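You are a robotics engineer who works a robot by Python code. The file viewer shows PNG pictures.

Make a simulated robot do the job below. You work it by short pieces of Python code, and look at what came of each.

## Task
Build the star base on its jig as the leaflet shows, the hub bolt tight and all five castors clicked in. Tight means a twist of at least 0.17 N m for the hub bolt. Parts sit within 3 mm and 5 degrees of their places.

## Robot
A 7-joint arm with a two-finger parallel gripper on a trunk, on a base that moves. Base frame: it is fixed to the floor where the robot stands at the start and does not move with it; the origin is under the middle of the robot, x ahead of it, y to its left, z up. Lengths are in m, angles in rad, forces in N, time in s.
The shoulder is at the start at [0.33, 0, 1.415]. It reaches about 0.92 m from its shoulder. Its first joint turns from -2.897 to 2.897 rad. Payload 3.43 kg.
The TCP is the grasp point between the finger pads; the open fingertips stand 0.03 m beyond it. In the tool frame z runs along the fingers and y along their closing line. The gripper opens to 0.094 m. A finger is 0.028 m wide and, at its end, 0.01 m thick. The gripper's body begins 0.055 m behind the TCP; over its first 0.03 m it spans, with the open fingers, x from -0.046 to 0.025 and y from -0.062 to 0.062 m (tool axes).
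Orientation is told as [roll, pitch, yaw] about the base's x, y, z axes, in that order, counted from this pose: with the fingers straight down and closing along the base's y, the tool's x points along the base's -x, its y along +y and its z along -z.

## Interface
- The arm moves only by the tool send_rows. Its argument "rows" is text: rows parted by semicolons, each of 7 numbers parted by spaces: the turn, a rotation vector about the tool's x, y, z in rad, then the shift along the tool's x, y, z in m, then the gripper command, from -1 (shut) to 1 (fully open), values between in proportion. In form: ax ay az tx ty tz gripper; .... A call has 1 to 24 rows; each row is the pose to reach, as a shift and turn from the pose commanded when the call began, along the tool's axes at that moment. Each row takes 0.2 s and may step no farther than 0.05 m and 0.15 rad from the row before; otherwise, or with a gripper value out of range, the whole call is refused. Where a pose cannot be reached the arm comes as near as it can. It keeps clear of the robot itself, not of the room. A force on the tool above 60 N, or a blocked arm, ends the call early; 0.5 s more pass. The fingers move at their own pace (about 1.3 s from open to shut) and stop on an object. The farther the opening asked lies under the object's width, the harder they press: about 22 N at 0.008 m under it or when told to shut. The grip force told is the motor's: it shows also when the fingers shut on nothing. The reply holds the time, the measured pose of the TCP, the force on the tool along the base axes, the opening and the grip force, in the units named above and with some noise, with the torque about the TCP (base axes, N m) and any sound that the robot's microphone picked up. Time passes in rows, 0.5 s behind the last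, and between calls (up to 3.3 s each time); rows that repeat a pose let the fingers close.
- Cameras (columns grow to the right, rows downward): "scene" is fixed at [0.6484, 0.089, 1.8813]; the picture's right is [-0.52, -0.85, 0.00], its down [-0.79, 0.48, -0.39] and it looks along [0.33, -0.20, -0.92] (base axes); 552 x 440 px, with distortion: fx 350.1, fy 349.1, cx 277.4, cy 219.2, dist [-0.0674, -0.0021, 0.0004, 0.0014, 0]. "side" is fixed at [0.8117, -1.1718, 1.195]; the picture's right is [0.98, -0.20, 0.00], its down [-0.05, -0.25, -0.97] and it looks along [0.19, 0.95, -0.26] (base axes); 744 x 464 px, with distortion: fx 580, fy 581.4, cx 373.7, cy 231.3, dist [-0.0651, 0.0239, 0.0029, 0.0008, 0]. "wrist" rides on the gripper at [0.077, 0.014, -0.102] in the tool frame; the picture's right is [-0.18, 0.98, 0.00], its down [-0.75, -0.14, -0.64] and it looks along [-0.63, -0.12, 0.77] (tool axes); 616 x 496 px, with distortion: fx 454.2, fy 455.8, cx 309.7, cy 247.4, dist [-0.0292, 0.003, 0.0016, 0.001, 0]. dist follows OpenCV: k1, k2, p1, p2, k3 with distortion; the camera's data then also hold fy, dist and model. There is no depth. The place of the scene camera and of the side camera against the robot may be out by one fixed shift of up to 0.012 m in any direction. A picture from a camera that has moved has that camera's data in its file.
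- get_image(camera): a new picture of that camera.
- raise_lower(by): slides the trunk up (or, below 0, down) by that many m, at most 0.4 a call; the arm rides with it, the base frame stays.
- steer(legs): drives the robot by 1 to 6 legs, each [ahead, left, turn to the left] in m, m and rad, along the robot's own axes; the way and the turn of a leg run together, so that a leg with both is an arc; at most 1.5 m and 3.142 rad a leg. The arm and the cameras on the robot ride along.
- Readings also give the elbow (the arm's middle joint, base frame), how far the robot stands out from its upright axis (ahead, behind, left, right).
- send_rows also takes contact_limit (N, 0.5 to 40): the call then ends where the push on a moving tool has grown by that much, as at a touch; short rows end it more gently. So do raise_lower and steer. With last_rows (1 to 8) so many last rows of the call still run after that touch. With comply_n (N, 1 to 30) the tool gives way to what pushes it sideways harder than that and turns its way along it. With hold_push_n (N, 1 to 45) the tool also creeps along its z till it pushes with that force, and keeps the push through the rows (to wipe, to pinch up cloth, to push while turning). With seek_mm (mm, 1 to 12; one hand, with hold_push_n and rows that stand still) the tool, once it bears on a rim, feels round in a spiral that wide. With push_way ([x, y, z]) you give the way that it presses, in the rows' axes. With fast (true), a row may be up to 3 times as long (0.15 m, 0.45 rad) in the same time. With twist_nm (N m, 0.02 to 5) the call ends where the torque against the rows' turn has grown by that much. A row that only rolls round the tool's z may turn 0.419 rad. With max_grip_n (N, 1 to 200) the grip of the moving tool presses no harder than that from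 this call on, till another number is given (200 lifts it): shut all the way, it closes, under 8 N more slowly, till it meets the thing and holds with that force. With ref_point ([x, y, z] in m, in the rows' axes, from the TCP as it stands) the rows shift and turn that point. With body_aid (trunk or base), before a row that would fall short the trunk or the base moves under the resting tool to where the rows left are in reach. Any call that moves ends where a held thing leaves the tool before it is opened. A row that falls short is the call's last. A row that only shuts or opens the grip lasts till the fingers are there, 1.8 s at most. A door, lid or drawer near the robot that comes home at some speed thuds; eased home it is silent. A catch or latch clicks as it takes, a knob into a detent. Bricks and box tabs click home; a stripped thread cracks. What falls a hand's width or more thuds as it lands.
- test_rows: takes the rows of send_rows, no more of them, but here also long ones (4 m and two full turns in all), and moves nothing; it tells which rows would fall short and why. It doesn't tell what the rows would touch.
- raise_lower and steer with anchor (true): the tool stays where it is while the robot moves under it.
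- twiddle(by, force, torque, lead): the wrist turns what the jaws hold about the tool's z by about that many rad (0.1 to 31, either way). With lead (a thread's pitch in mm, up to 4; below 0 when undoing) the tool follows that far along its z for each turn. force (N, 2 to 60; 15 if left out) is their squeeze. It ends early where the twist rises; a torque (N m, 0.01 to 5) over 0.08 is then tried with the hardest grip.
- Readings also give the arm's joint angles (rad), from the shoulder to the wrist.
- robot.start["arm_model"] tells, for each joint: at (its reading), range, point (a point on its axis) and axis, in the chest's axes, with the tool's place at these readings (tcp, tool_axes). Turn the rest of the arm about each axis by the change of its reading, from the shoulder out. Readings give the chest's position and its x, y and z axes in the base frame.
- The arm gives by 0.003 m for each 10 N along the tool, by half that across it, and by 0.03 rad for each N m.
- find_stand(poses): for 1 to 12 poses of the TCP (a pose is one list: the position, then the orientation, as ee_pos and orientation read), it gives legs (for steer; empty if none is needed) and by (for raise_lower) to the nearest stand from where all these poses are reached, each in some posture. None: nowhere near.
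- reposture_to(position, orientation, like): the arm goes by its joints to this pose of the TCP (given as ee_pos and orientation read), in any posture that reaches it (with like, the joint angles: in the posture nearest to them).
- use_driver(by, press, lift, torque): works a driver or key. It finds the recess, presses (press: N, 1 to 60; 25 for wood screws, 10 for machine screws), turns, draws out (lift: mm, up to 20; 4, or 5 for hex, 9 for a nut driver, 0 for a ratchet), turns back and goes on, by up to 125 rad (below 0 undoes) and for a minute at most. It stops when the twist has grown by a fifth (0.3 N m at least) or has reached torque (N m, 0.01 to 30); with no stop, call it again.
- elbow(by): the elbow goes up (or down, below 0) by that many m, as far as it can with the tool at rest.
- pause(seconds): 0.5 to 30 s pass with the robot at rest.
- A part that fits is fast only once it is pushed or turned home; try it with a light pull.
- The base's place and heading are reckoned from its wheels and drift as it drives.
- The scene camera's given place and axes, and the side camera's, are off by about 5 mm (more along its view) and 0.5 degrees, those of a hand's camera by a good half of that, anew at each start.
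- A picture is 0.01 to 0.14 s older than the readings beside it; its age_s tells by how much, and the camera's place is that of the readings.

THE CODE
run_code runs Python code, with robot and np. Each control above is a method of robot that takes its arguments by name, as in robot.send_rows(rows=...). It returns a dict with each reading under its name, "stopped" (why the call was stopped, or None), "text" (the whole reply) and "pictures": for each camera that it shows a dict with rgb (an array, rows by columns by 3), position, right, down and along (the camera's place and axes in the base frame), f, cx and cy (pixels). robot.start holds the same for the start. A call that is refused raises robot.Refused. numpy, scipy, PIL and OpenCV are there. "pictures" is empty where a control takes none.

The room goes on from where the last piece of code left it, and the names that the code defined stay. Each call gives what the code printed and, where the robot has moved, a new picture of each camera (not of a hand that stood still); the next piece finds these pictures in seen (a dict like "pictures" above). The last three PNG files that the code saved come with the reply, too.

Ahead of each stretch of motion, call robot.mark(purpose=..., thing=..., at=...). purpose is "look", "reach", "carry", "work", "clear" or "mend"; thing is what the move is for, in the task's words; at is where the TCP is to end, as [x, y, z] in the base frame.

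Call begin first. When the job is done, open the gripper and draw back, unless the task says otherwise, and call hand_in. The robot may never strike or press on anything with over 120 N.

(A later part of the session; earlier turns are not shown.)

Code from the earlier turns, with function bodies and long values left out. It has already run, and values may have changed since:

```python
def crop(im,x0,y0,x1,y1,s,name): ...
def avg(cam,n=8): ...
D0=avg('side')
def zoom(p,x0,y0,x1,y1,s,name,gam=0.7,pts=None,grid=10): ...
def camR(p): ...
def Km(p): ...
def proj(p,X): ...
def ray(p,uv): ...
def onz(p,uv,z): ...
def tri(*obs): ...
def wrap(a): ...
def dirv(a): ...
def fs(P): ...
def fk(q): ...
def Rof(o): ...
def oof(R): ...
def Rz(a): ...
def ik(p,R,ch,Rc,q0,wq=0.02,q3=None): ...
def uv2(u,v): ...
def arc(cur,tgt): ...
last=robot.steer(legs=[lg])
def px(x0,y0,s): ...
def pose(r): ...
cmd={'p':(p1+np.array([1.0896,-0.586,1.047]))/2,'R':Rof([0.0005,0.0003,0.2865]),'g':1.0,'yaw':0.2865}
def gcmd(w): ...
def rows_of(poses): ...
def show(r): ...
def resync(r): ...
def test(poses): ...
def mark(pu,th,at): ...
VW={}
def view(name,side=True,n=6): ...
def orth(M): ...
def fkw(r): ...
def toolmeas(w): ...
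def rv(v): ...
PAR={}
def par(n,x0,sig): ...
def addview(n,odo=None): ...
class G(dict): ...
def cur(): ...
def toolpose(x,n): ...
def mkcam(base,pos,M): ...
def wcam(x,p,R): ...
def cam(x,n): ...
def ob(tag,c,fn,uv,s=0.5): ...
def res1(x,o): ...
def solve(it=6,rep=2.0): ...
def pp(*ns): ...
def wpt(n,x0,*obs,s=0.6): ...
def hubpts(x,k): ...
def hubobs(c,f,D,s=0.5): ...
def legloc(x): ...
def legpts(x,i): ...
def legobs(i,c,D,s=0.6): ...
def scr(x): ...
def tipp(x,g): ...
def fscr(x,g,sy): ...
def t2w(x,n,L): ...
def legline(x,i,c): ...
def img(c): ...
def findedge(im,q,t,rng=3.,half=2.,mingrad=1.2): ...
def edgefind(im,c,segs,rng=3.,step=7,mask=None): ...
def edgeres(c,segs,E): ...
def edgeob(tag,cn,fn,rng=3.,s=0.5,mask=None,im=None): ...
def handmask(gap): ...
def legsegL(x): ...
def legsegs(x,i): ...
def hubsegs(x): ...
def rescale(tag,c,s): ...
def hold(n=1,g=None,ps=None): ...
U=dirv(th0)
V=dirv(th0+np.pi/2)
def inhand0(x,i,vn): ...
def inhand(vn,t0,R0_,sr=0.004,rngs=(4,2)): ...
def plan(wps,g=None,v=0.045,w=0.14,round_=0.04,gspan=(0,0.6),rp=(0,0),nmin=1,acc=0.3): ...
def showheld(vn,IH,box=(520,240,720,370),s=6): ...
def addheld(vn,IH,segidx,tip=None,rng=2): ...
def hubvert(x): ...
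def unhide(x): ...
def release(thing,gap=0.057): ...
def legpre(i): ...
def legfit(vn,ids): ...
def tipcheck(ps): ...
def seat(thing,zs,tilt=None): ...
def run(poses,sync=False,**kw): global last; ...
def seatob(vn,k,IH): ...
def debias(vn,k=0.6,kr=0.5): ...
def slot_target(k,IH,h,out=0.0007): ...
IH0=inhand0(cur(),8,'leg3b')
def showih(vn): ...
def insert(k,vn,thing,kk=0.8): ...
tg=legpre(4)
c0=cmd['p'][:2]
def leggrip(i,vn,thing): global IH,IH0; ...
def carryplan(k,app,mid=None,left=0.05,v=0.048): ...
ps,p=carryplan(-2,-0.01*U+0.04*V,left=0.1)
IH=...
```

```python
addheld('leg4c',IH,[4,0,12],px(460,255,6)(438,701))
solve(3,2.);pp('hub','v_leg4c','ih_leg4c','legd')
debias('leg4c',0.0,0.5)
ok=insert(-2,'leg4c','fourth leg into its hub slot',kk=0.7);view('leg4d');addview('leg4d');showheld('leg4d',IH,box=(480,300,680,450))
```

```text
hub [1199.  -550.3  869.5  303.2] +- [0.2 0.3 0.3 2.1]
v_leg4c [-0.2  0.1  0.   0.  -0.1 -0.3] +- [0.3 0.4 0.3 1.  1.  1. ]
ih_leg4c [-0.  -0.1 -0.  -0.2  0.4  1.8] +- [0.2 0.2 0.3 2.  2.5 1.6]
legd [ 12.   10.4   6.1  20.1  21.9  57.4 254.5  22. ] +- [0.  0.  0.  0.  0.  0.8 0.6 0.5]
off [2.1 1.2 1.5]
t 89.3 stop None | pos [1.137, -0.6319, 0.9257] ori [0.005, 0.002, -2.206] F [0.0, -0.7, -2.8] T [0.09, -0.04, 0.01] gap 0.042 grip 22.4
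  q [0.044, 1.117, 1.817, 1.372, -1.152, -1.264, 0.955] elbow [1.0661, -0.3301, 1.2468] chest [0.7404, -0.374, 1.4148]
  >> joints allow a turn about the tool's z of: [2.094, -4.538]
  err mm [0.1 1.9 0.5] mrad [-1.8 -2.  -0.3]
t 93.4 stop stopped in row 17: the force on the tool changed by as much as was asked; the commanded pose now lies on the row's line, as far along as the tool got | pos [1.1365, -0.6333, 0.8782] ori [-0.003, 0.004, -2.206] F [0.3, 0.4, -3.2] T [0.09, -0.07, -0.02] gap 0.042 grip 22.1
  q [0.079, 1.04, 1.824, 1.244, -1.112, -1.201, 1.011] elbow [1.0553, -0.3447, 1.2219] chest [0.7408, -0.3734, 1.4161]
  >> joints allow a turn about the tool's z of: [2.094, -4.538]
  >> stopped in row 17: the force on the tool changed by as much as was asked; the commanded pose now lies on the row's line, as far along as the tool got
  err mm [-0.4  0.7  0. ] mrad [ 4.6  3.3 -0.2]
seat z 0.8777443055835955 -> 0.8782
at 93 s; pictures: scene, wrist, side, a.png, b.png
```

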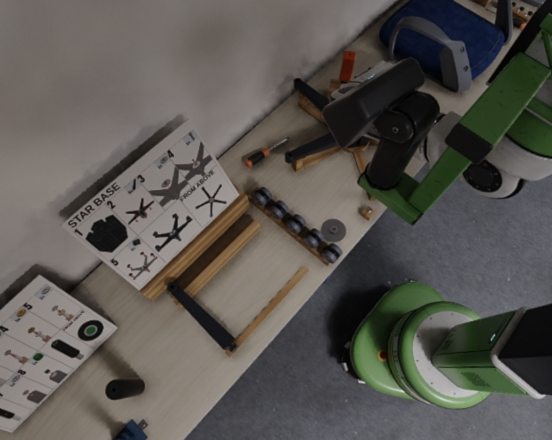

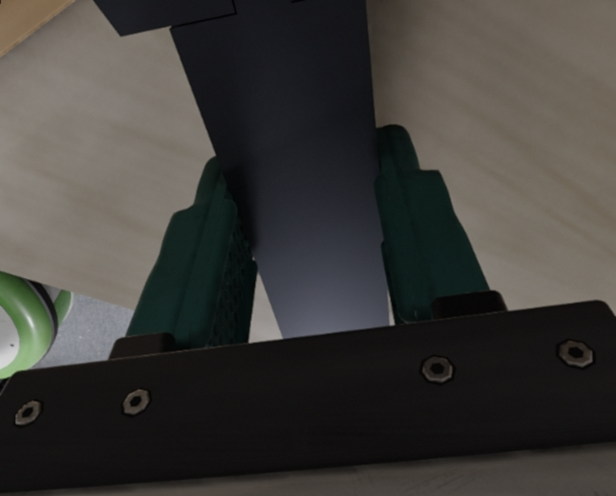

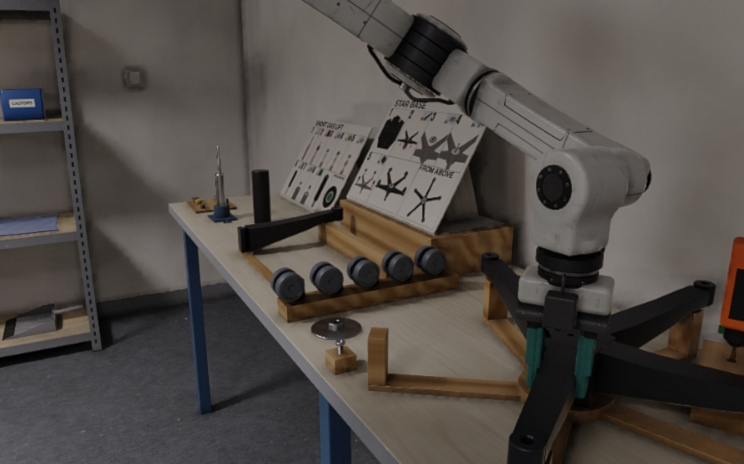

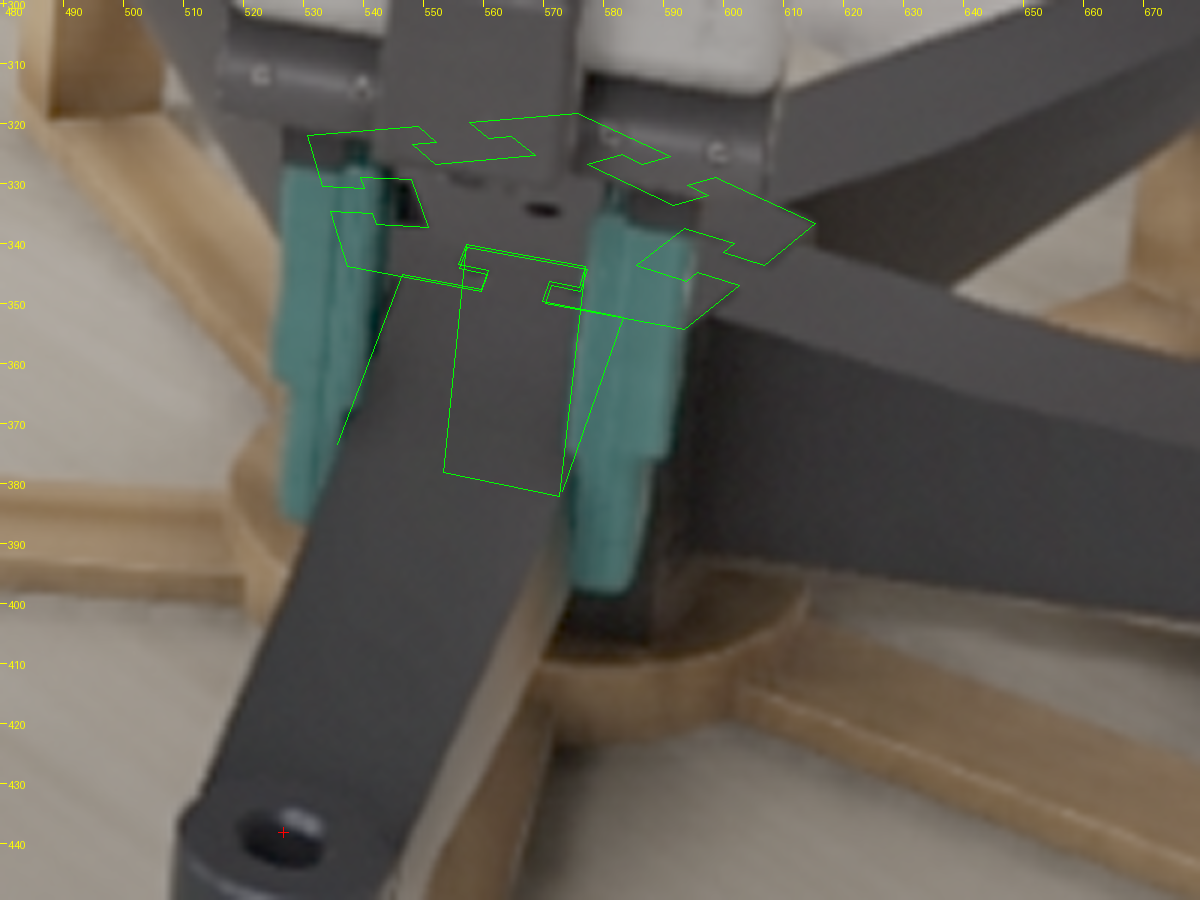

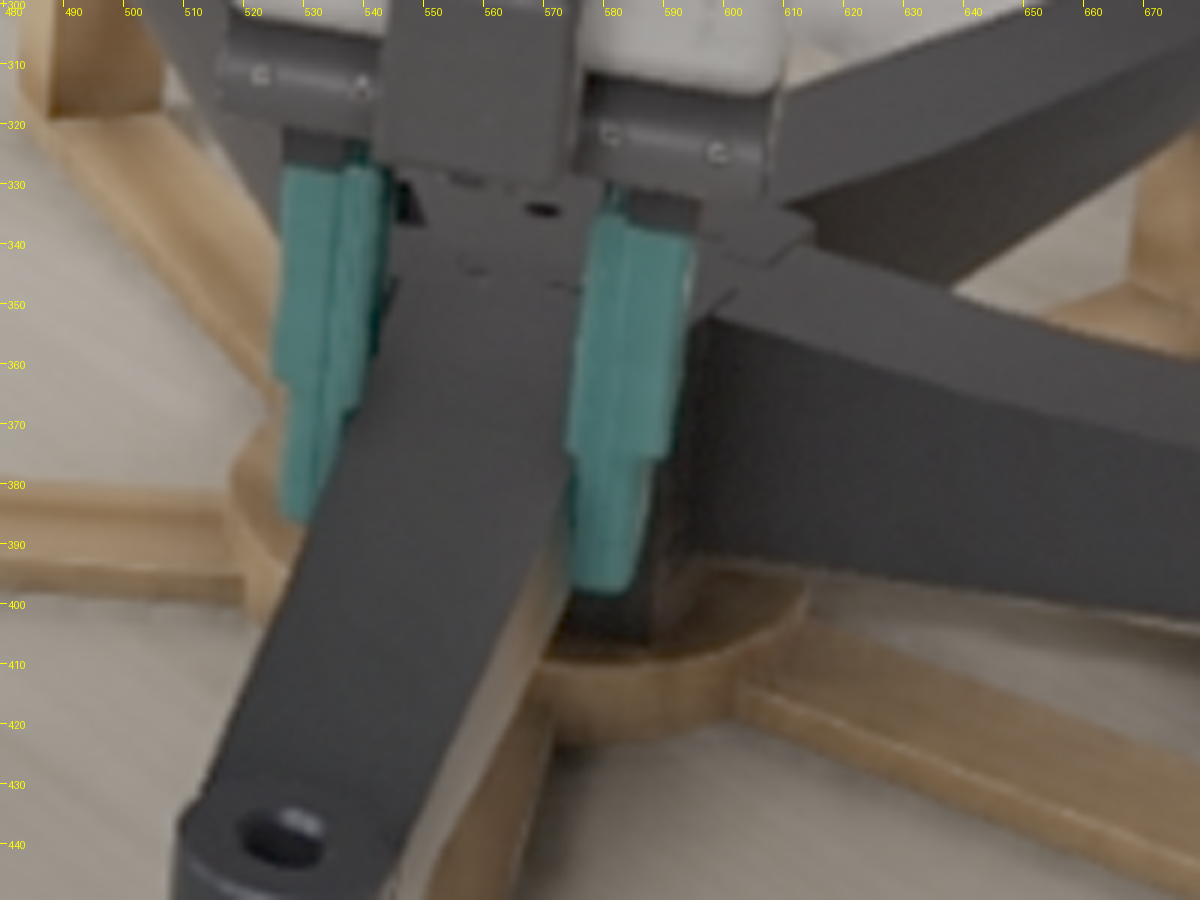

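```python
seatob('leg4d',-2,inhand('leg4d',*IH))
tg=legpre(5);c0=cmd['p'][:2];g_=cmd['g'];cmd['g']=gcmd(0.057)
ps=plan([[*c0,0.955,cmd['yaw']],[*(np.array(tg[:2])-0.06*V),0.935,tg[3]-0.12],tg],v=0.049,w=0.147,acc=0.35);cmd['g']=g_;test(ps)
release('fourth leg')
mark('reach','fifth leg',tg);run(ps);legfit('leg5a',[5])
```

```text
inhand d [ 0.3  0.1 -0.1 -0.1 -0.3  0.4] n 28 rms 0.67 t [77.3  0.4  8.3]
seat res [-0.1  0.2  0.9]
22 rows: every row is in reach
t 94.4 stop None | pos [1.1371, -0.6329, 0.8797] ori [-0.003, 0.004, -2.206] F [0.0, 0.2, 1.3] T [0.04, 0.02, -0.02] gap 0.057 grip 0.1
  q [0.077, 1.04, 1.822, 1.244, -1.112, -1.201, 1.012] elbow [1.0553, -0.3447, 1.2219] chest [0.7407, -0.3733, 1.4163]
  >> mean force: [-0.19, 0.0, -1.38]
  >> joints allow a turn about the tool's z of: [2.094, -4.538]
  err mm [0.2 1.1 1.5] mrad [ 4.6  3.3 -0.2]
t 99.3 stop None | pos [0.7958, 0.1944, 0.9004] ori [0.002, 0.003, 0.301] F [0.4, -0.4, -0.3] T [0.0, -0.02, -0.01] gap 0.057 grip 0.0
  q [-1.665, 1.239, 2.042, 0.806, -1.641, -1.007, 0.784] elbow [0.6418, -0.0383, 1.2784] chest [0.7405, -0.3731, 1.4164]
  >> joints allow a turn about the tool's z of: [2.094, -3.84]
  err mm [-2.2  0.4  3.4] mrad [1.  3.5 3.2]
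leg5 [758.1 181.6 299.2] +- [0.4 0.3 1.5]
v_leg5a [-0.4  0.  -0.4  0.1  0.1 -0.7] +- [0.3 0.3 0.2 0.9 1.  0.9]
hub [1199.  -550.4  869.7  302.5] +- [0.2 0.2 0.2 2. ]
at 99 s; pictures: scene, wrist, side, a.png
```

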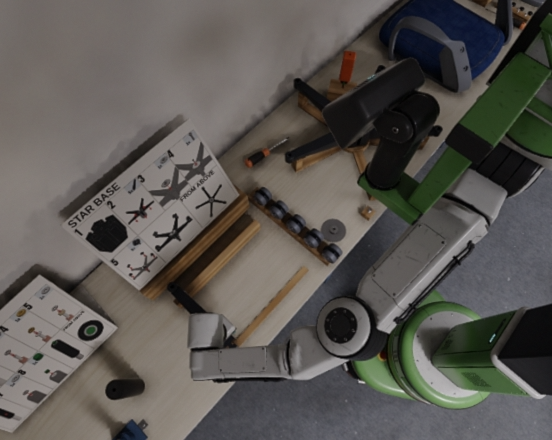

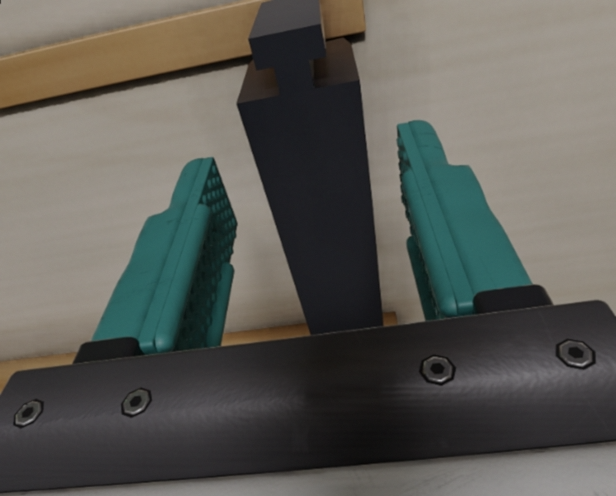

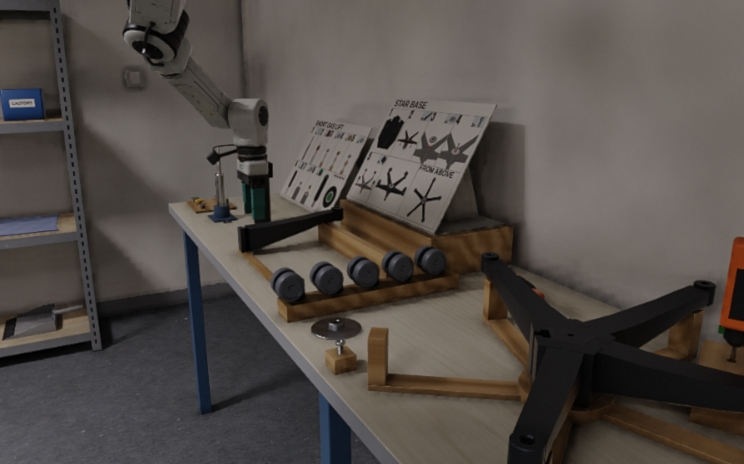

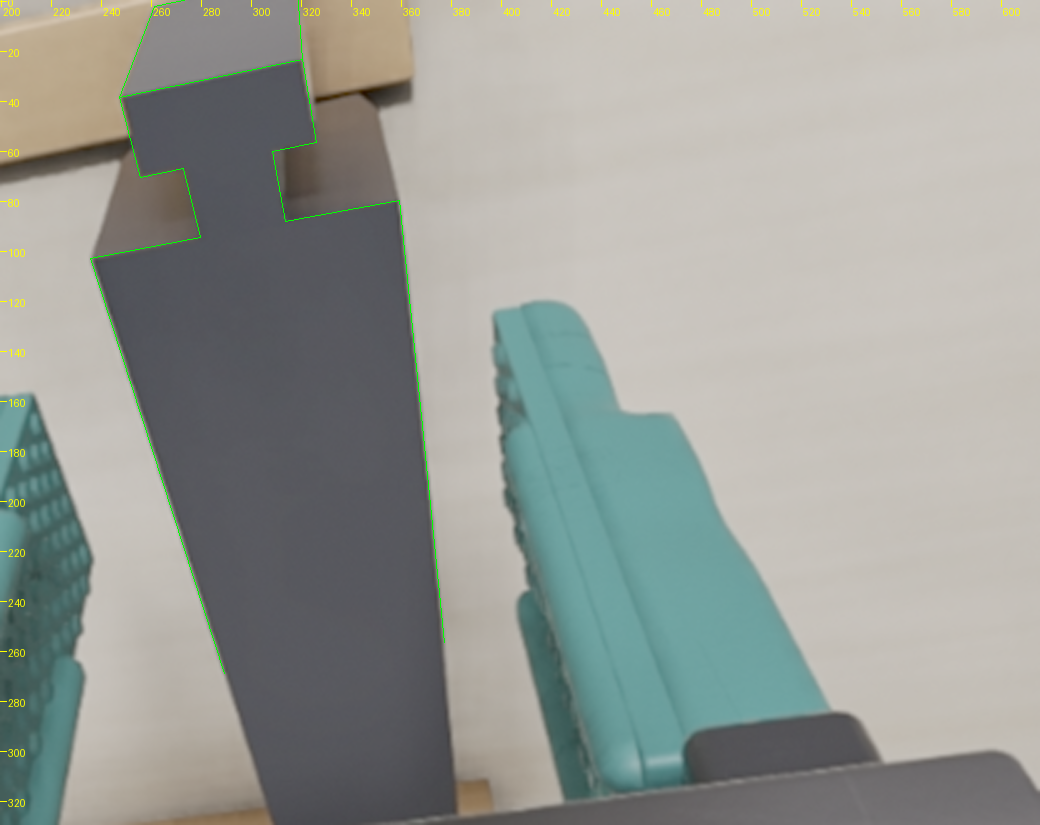

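```python
debias('leg5a',0.6,0.4);leggrip(5,'leg5b','fifth leg')
if 0.041<last['finger_gap']<0.043:
    p,yaw,tilt,R=slot_target(-3,IH,0.008);c0=cmd['p'][:2];y0=cmd['yaw']
    ps1=plan([[*c0,0.935,y0],[*(c0-0.05*V),0.965,y0-0.1],[*uv2(0.885,-0.66),0.965,-2.15]],v=0.048,w=0.147,rp=None,acc=0.22)
    sv=dict(cmd);cmd.update(p=ps1[-1][0],R=ps1[-1][1],yaw=ps1[-1][3])
    ps2=plan([[*(p[:2]+0.02*V),0.963,yaw+0.1],[*p[:2],0.953,yaw],[*p,yaw]],v=0.045,w=0.147,rp=tilt,acc=0.25);cmd.update(sv)
    print(len(ps1),len(ps2));t=robot.test_rows(rows=rows_of((ps1+ps2)[::-1][::2][::-1]))['text'];print(t)
    if tipcheck((ps1+ps2)[2:]) and len(ps1)<=24 and 'every row' in t:
        mark('carry','fifth leg',p);r=run(ps1)
        if not r['stopped']: run(ps2)
        view('leg5c');addview('leg5c');IH=inhand('leg5c',*IH,rngs=(8,3,2));showheld('leg5c',IH,box=(370,235,610,385),s=5)
```

```text
t 101.6 stop None | pos [0.8308, 0.2064, 0.8546] ori [0.0, 0.004, 0.299] F [-0.2, -0.2, -0.2] T [-0.05, 0.13, 0.01] gap 0.0418 grip 22.0
  q [-1.475, 1.11, 1.957, 0.478, -1.679, -0.99, 0.923] elbow [0.7104, -0.0471, 1.2365] chest [0.7406, -0.373, 1.4164]
  >> joints allow a turn about the tool's z of: [2.094, -3.84]
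  err mm [-0.9  2.1  1.1] mrad [-1.2  3.8 -0.2]
inhand d [-0.8  1.3  0.2  0.2 -0.1 -0.3] n 29 rms 0.08 t [76.4  0.  10.1]
23 13
every row is in reach
clear: leaflet 0.047 driver 0.176 wall 0.261
t 106.6 stop None | pos [1.0417, -0.3688, 0.9665] ori [-0.004, -0.004, -2.147] F [-0.3, -0.7, -3.4] T [0.05, -0.02, -0.03] gap 0.0418 grip 22.0
  q [-0.742, 1.344, 2.147, 2.016, -1.089, -1.182, 0.993] elbow [0.9526, -0.0855, 1.3137] chest [0.7407, -0.3732, 1.4166]
  >> joints allow a turn about the tool's z of: [2.269, -4.887]
  err mm [1.2 0.2 1.5] mrad [-1.2  5.5  3. ]
t 109.6 stop None | pos [1.1032, -0.5159, 0.9387] ori [0.003, 0.006, 2.815] F [-0.1, -0.2, -2.3] T [-0.04, -0.1, 0.01] gap 0.0418 grip 21.7
  q [-0.199, 1.349, 2.129, 1.693, -1.239, -1.059, 2.108] elbow [1.0722, -0.2357, 1.3134] chest [0.7402, -0.3738, 1.4161]
  >> joints allow a turn about the tool's z of: [0.873, -6.109]
  err mm [ 2.2  1.3 -1.7] mrad [-1.2 -1.3 -0.3]
inhand d [ 0.  -0.   0.  -0.  -0.3 -0.2] n 27 rms 0.15 t [76.4 -0.  10.2]
at 110 s; pictures: scene, wrist, side, a.png, b.png
```

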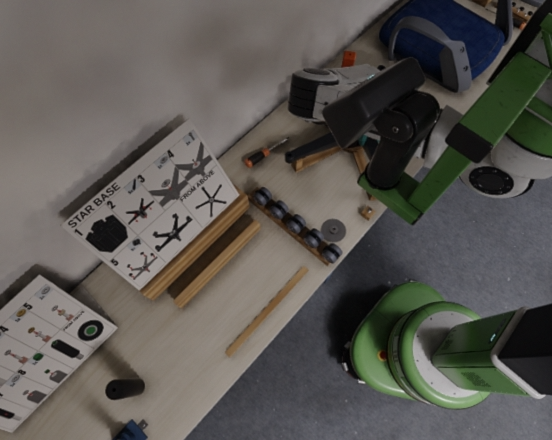

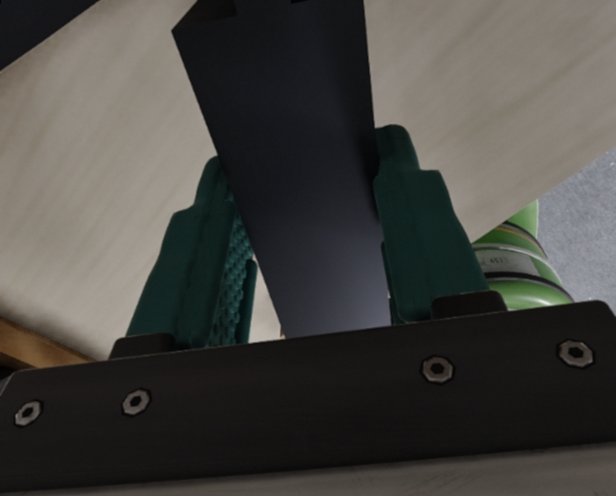

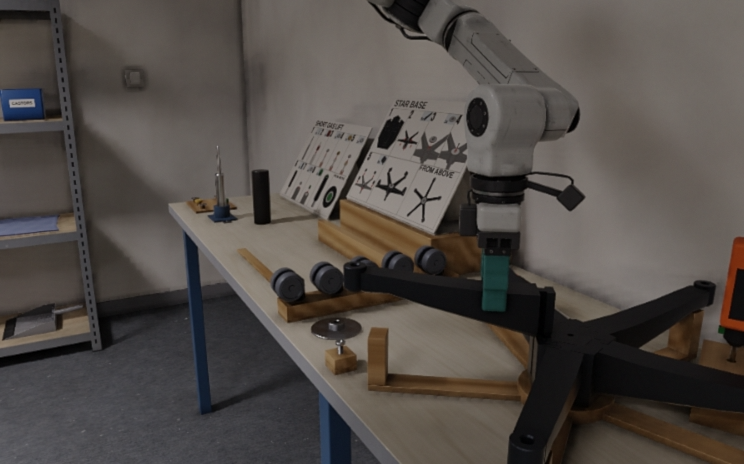

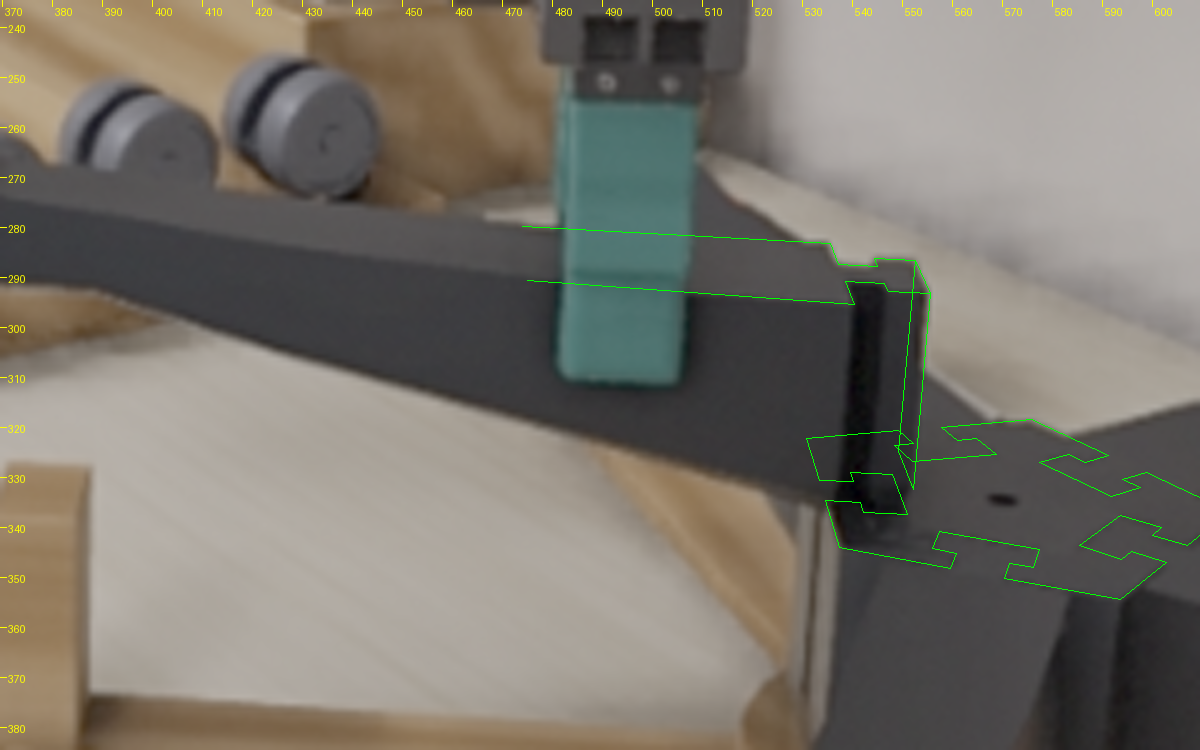

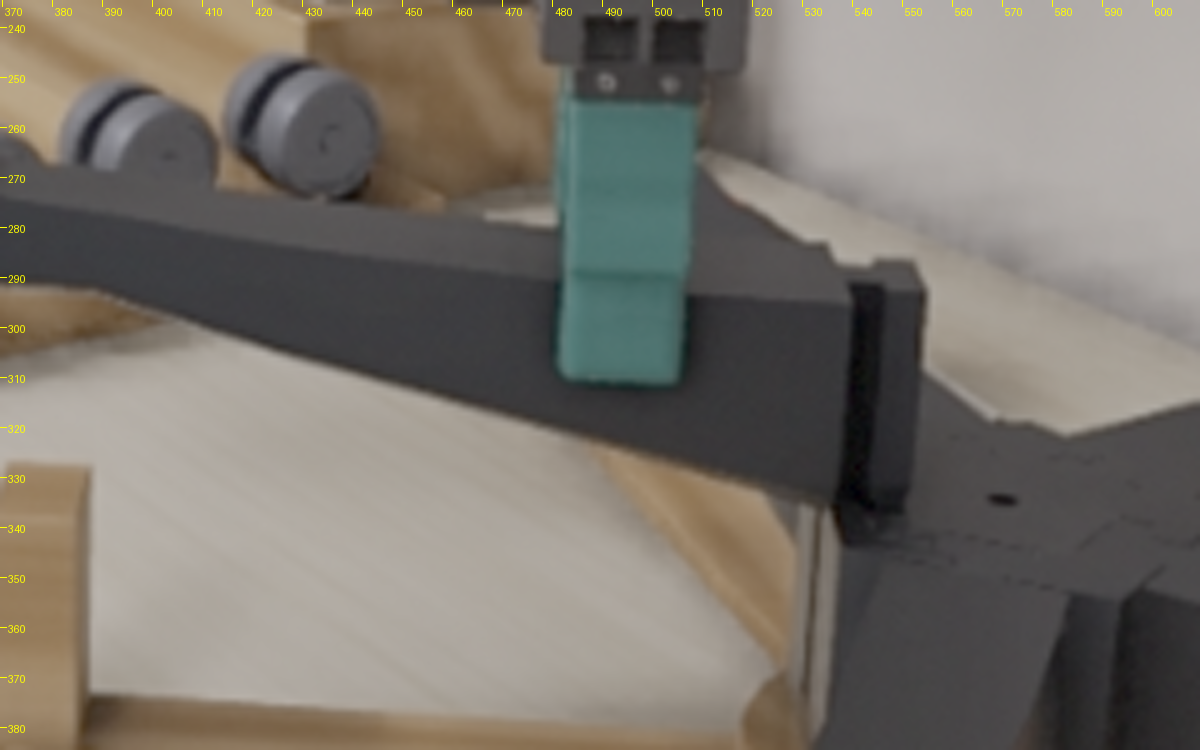

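```python
addheld('leg5c',IH,[4,11,13]);f=px(370,235,5)
ob('fscr_leg5c','side',lambda x:t2w(x,'leg5c',fscr(x,.0418,1)),[f(670,84),f(607,82)],0.5)
solve(3,2.);pp('hub','v_leg5c','ih_leg5c')
ok=insert(-3,'leg5c','fifth leg into its hub slot',kk=0.75);view('leg5d');addview('leg5d');showheld('leg5d',IH,box=(335,270,635,420),s=4)
```

```text
hub [1199.1 -550.4  869.7  302.5] +- [0.2 0.2 0.2 2. ]
v_leg5c [-0.1  0.1  0.1  0.   0.2 -0. ] +- [0.3 0.4 0.3 1.  1.  1. ]
ih_leg5c [-0.1 -0.  -0.   0.  -1.2  0.2] +- [0.2 0.2 0.3 2.  2.7 2. ]
off [ 2.   0.3 -1.4]
t 111.7 stop None | pos [1.1016, -0.5167, 0.9279] ori [0.003, 0.007, 2.816] F [1.2, -1.2, -2.5] T [-0.03, -0.21, 0.01] gap 0.0418 grip 22.1
  q [-0.187, 1.34, 2.15, 1.677, -1.229, -1.035, 2.096] elbow [1.072, -0.2371, 1.3083] chest [0.7402, -0.3738, 1.4156]
  >> joints allow a turn about the tool's z of: [0.873, -6.109]
  err mm [0.6 0.5 1. ] mrad [-1.4 -1.9  0.9]
t 115.7 stop stopped in row 17: the force on the tool changed by as much as was asked; the commanded pose now lies on the row's line, as far along as the tool got | pos [1.0999, -0.5175, 0.8797] ori [0.001, 0.001, 2.817] F [-0.9, 1.3, -2.8] T [-0.03, -0.07, 0.0] gap 0.0418 grip 22.0
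  q [-0.164, 1.246, 2.182, 1.553, -1.194, -0.99, 2.145] elbow [1.0654, -0.2521, 1.275] chest [0.7409, -0.3732, 1.4151]
  >> joints allow a turn about the tool's z of: [0.873, -6.109]
  >> stopped in row 17: the force on the tool changed by as much as was asked; the commanded pose now lies on the row's line, as far along as the tool got
  err mm [-1.4 -0.1  0. ] mrad [2.4 3.1 1.9]
seat z 0.8794279680217232 -> 0.8797
at 116 s; pictures: scene, wrist, side, a.png, b.png
```

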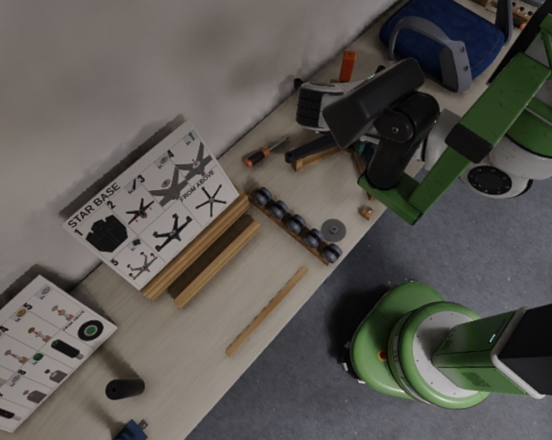

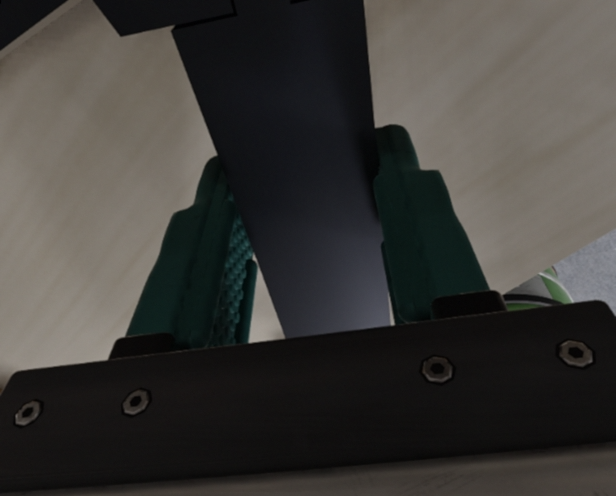

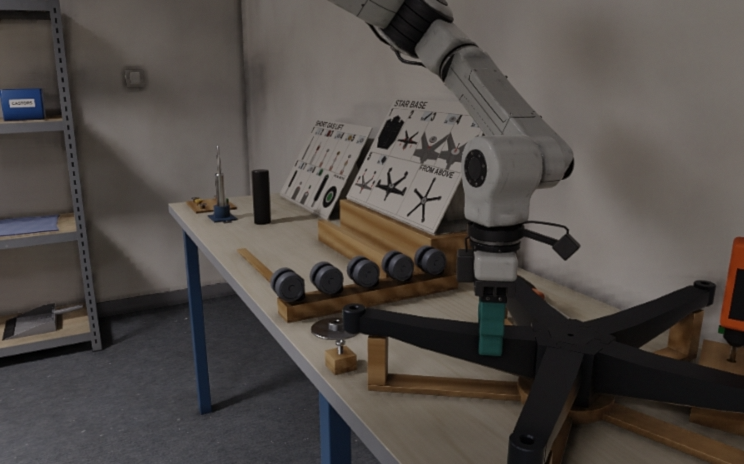

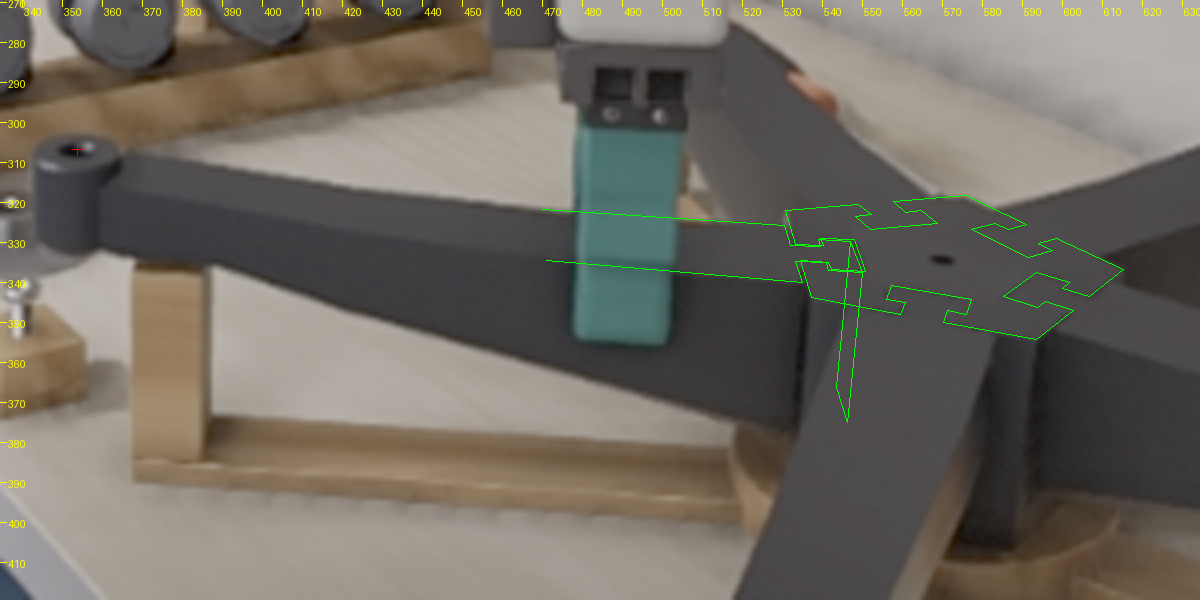

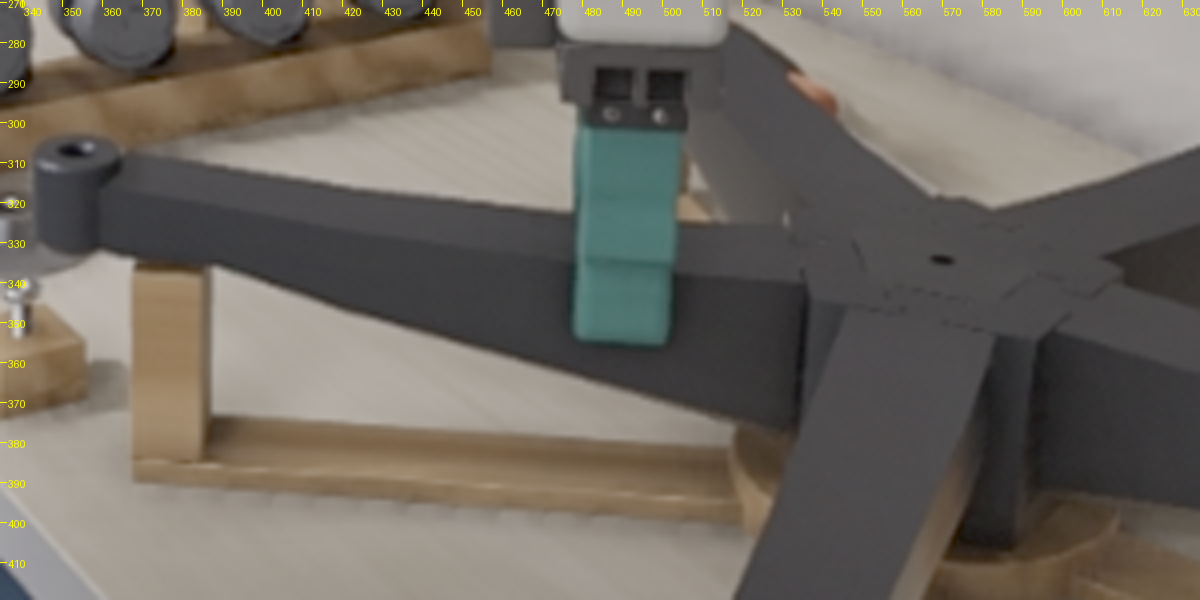

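```python
seatob('leg5d',-3,inhand('leg5d',*IH))
release('fifth leg')
pl=PAR['plate']['x'];tg=[*pl[:2],0.925,-1.64];c0=cmd['p'][:2]
ps=plan([[*c0,0.95,cmd['yaw']],[*(pl[:2]+[0.02,-0.03]),0.95,-1.75],tg],g=gcmd(0.044),gspan=(0.3,0.8),v=0.045,w=0.147,acc=0.35);test(ps)
mark('reach','cover plate',tg);run(ps);W=view('pl_a');addview('pl_a')
x=cur();c=cam(x,'pl_a');zoom(W,200,0,450,340,3.4,'a.png',0.7,pts=[proj(c,x['plate']),proj(c,x['bolt'])],grid=20)
```

```text
inhand d [ 0.8 -0.  -0.2  0.1  0.  -0.8] n 29 rms 0.32 t [77.2 -0.  10. ]
seat res [-0.5 -0.8  0.1]
t 116.8 stop None | pos [1.1007, -0.5178, 0.8797] ori [0.003, 0.001, 2.817] F [-0.5, 0.1, -0.9] T [-0.01, 0.02, 0.01] gap 0.0568 grip 0.1
  q [-0.164, 1.248, 2.182, 1.557, -1.192, -0.991, 2.142] elbow [1.0654, -0.2521, 1.275] chest [0.7408, -0.3732, 1.4152]
  >> mean force: [0.35, -0.08, -1.24]
  >> joints allow a turn about the tool's z of: [0.873, -6.109]
  err mm [-0.6 -0.4  0. ] mrad [0.5 3.8 1.9]
16 rows: every row is in reach
t 120.5 stop None | pos [0.9271, -0.2772, 0.9247] ori [-0.003, 0.001, -1.64] F [-0.3, 0.6, 0.1] T [-0.03, -0.02, 0.01] gap 0.0452 grip 0.0
  q [-1.213, 1.316, 2.372, 2.166, -0.845, -1.126, 0.691] elbow [0.7912, -0.025, 1.2945] chest [0.7408, -0.3731, 1.4152]
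  >> joints allow a turn about the tool's z of: [2.618, -4.887]
  err mm [-1.5  0.6 -0.3] mrad [1.2 2.9 0. ]
at 120 s; pictures: scene, wrist, side, a.png
```

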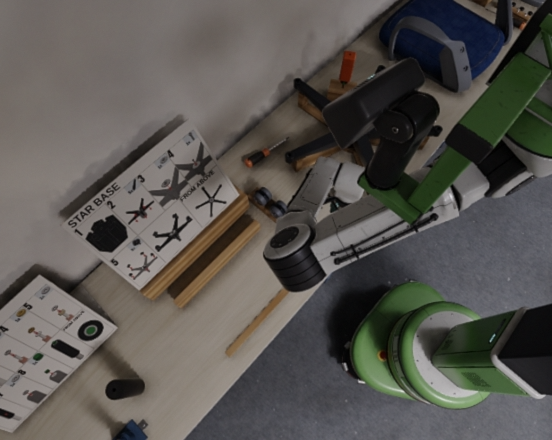

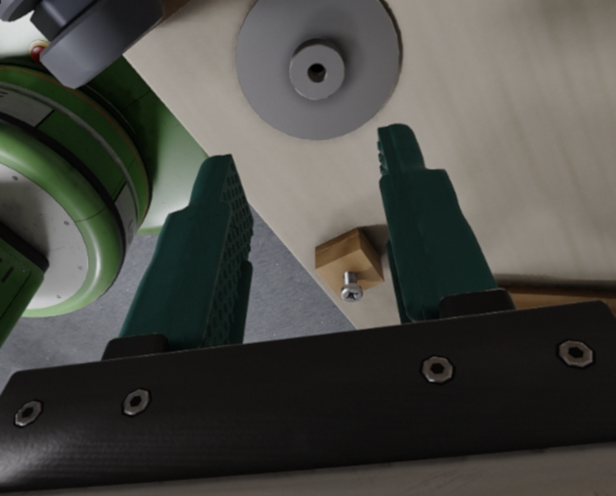

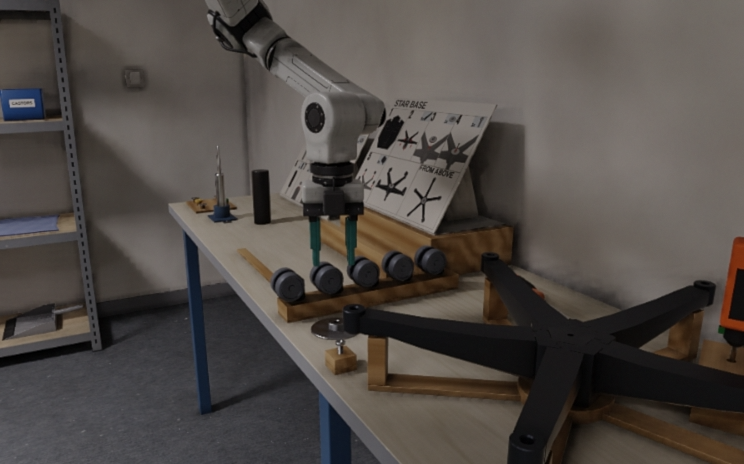

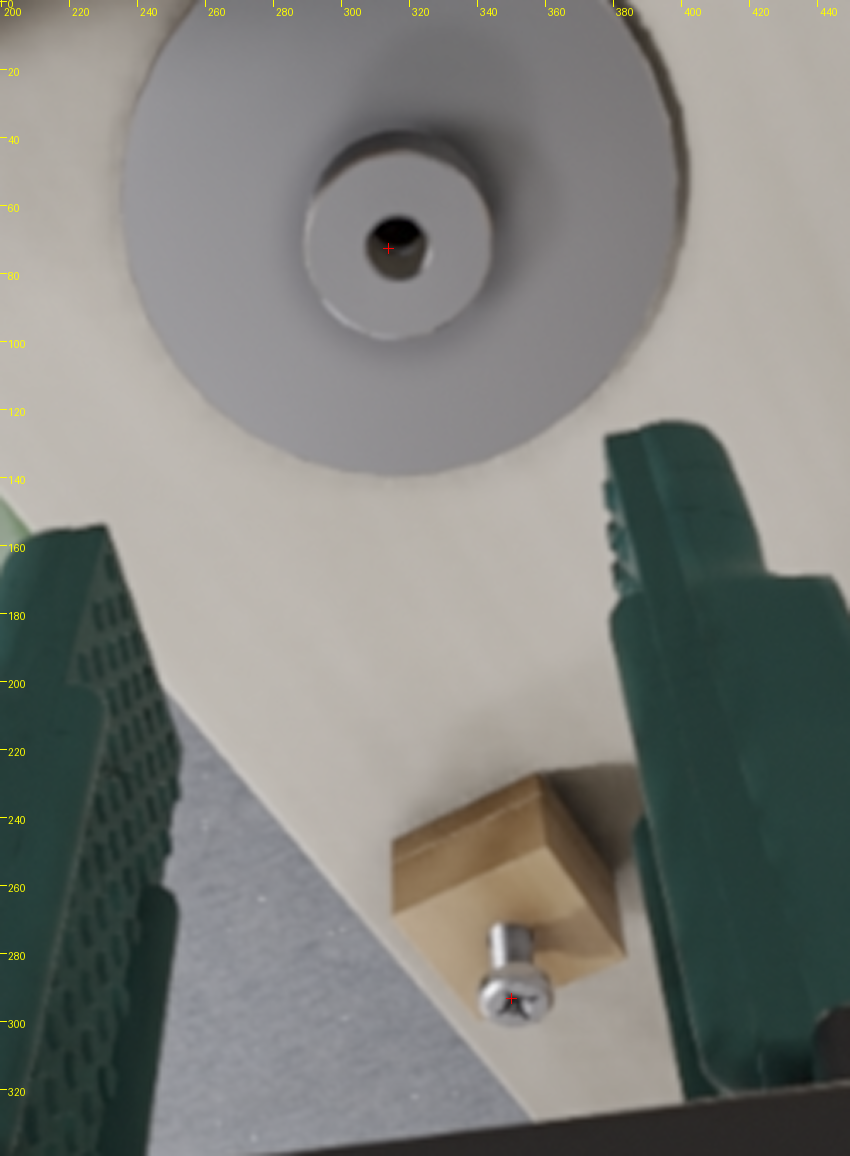

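```python
def circ(c,r,n=24,ax=(np.array([1.,0,0]),np.array([0,1.,0])),a0=0,a1=2*np.pi):
    a=np.linspace(a0,a1,n+1);return np.array(c)+r*(np.cos(a)[:,None]*ax[0]+np.sin(a)[:,None]*ax[1])
def curvefind(im,c,Pn,rng,mask=None,mingrad=1.5):
    Q=proj(c,Pn);ix=[];F=[];Nn=[]
    for i in range(1,len(Q)-1):
        t=Q[i+1]-Q[i-1];L=np.linalg.norm(t);t/=L
        if mask is not None and not mask(Q[i]): continue
        e=findedge(im,Q[i],t,rng,half=min(1.5,L/4),mingrad=mingrad)
        if e: ix.append(i);F.append(e[0]);Nn.append(e[1])
    return np.array(ix,int),np.array(F),np.array(Nn)
def curveres(c,Pn,E): return ((proj(c,Pn[E[0]])-E[1])*E[2]).sum(1) if len(E[0]) else np.zeros(0)
def curveob(tag,cn,fn,rng=3,s=0.6,mask=None):
    x=cur();E=curvefind(img(cn),cam(x,cn),fn(x),rng,mask)
    if len(E[0]): ob(tag+'@'+cn,None,lambda x:curveres(cam(x,cn),fn(x),E),np.zeros(len(E[0])),s)
    return E
f=px(200,0,3.4)
wpt('plate',None,('pl_a',f(399,249)),('leg1e',(41.5,84.5)),s=0.8);wpt('bolt',None,('pl_a',f(516,1003)),s=0.7)
solve(3);pp('plate','bolt')
par('pld',[.0135,.0045,.0405,.011],0.005)
def plc(x,j): d=x['pld'];return circ(x['plate']-[0,0,d[3] if j==2 else 0],d[j],n=[24,14,36][j])
for rng in(3,1.5):
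    for cn in('pl_a','leg1a','leg1e'):
        for j in range(3): curveob('plc%d'%j,cn,lambda x,j=j:plc(x,j),rng=rng,s=0.8,mask=None if cn=='pl_a' else (lambda q:q[0]<112 and q[1]>(52 if cn=='leg1a' else 35)))
    solve(3)
pp('plate','pld','bolt','v_pl_a','mount','hub')
x=cur();c=cam(x,'pl_a');zoom(VW['pl_a'],220,0,420,150,5,'a.png',0.7,pts=[proj(c,plc(x,j)) for j in range(3)],grid=20)
c=cam(x,'side');zoom(D0,300,305,370,380,12,'b.png',0.7,pts=[proj(c,plc(x,j)) for j in range(3)]+[proj(c,x['bolt'])])
zoom(VW['pl_a'],305,220,395,310,10,'c.png',0.7)
```

```text
plate [ 929.5 -278.4  793.8] +- [0.4 0.5 0.9]
bolt [ 918.4 -412.1  820.7] +- [0.6 1.  0.9]
plate [ 929.3 -278.4  793.7] +- [0.3 0.4 0.7]
pld [13.8  4.5 42.5 10.7] +- [0.1 0.1 0.2 0.3]
bolt [ 918.3 -412.1  820.8] +- [0.6 0.9 0.9]
v_pl_a [-0.3  0.  -0.   0.   0.2 -0. ] +- [0.3 0.3 0.4 1.  1.  1. ]
mount [ 0.4  0.7  1.7  1.1 -4.6  4.4] +- [0.3 0.1 0.4 0.6 1.  1. ]
hub [1199.  -550.5  869.7  302.9] +- [0.2 0.2 0.2 2. ]
at 120 s; pictures: a.png, b.png, c.png
```

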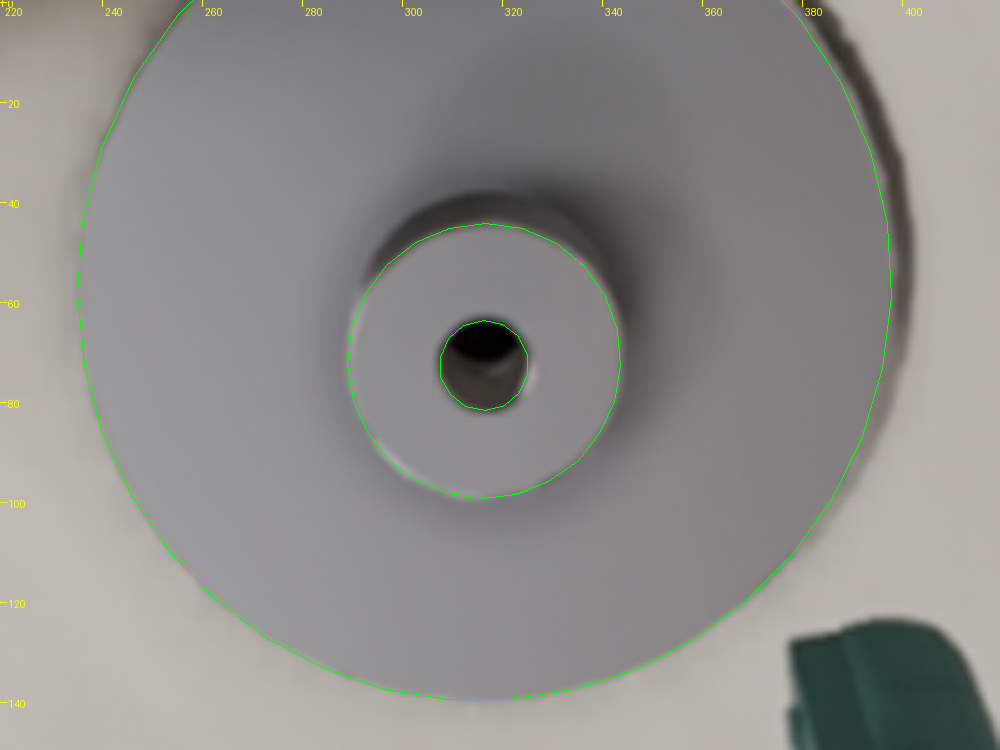

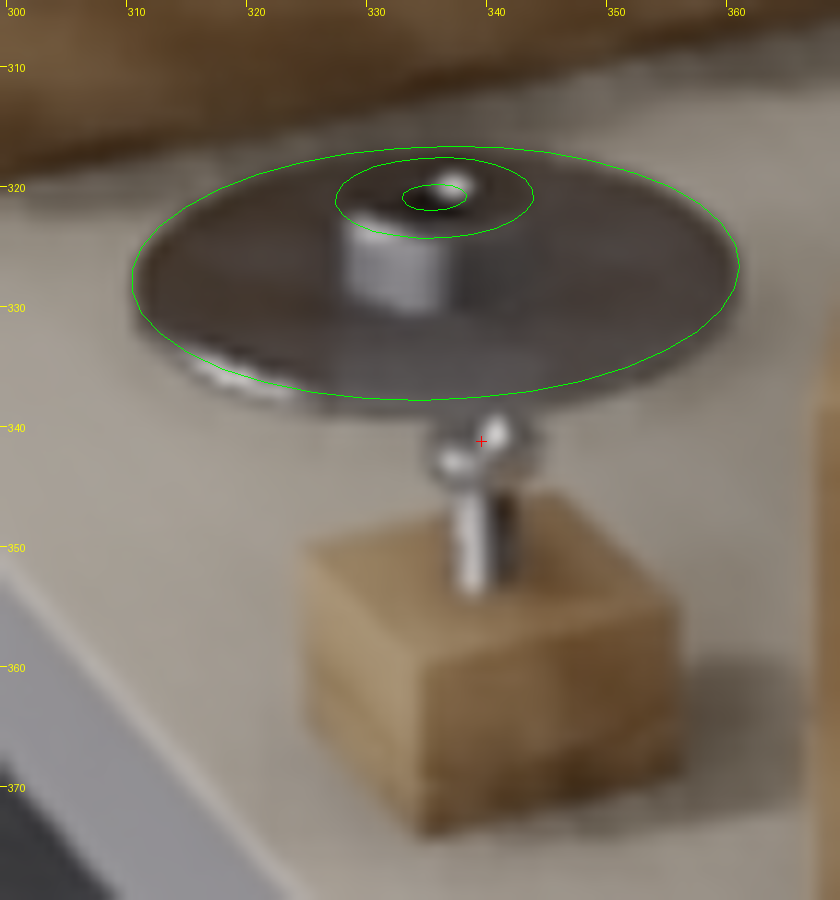

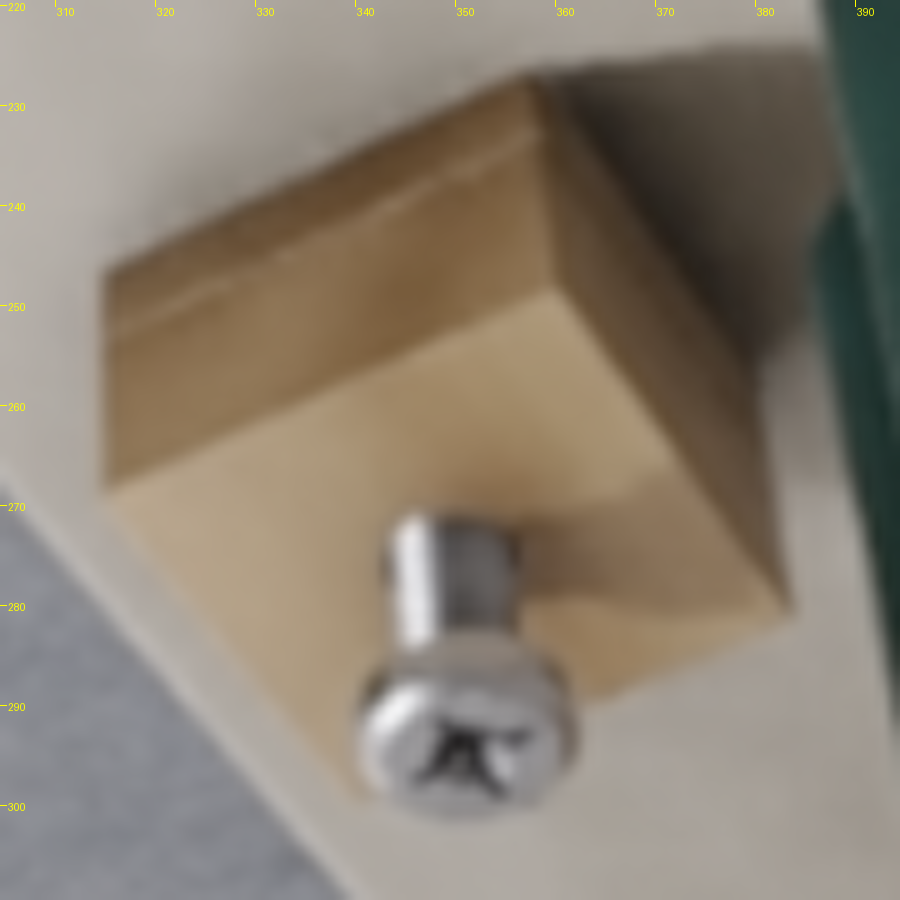

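```python
debias('pl_a',0.5,0.4);pl=PAR['plate']['x'];tg=[*pl[:2],0.8150,-1.64]
ps=plan([tg],v=0.028,acc=0.3);ps+=hold(1,-1,ps);mark('reach','cover plate',tg);run(ps);W=view('pl_b');addview('pl_b')
x=cur();c=cam(x,'pl_b');zoom(W,130,0,480,340,3,'a.png',0.7,pts=[proj(c,plc(x,j)) for j in range(3)],grid=20)
```

```text
t 123.2 stop None | pos [0.9279, -0.2779, 0.8174] ori [-0.005, 0.002, -1.642] F [-1.1, -0.3, -0.1] T [-0.01, -0.02, -0.03] gap 0.0257 grip 21.7
  q [-1.168, 1.133, 2.484, 1.857, -0.74, -0.974, 0.747] elbow [0.8008, -0.054, 1.2285] chest [0.7407, -0.3731, 1.4151]
  >> joints allow a turn about the tool's z of: [2.443, -4.887]
  err mm [-1.4  0.5  2.4] mrad [ 2.3  4.8 -2. ]
at 123 s; pictures: scene, wrist, side, a.png
```

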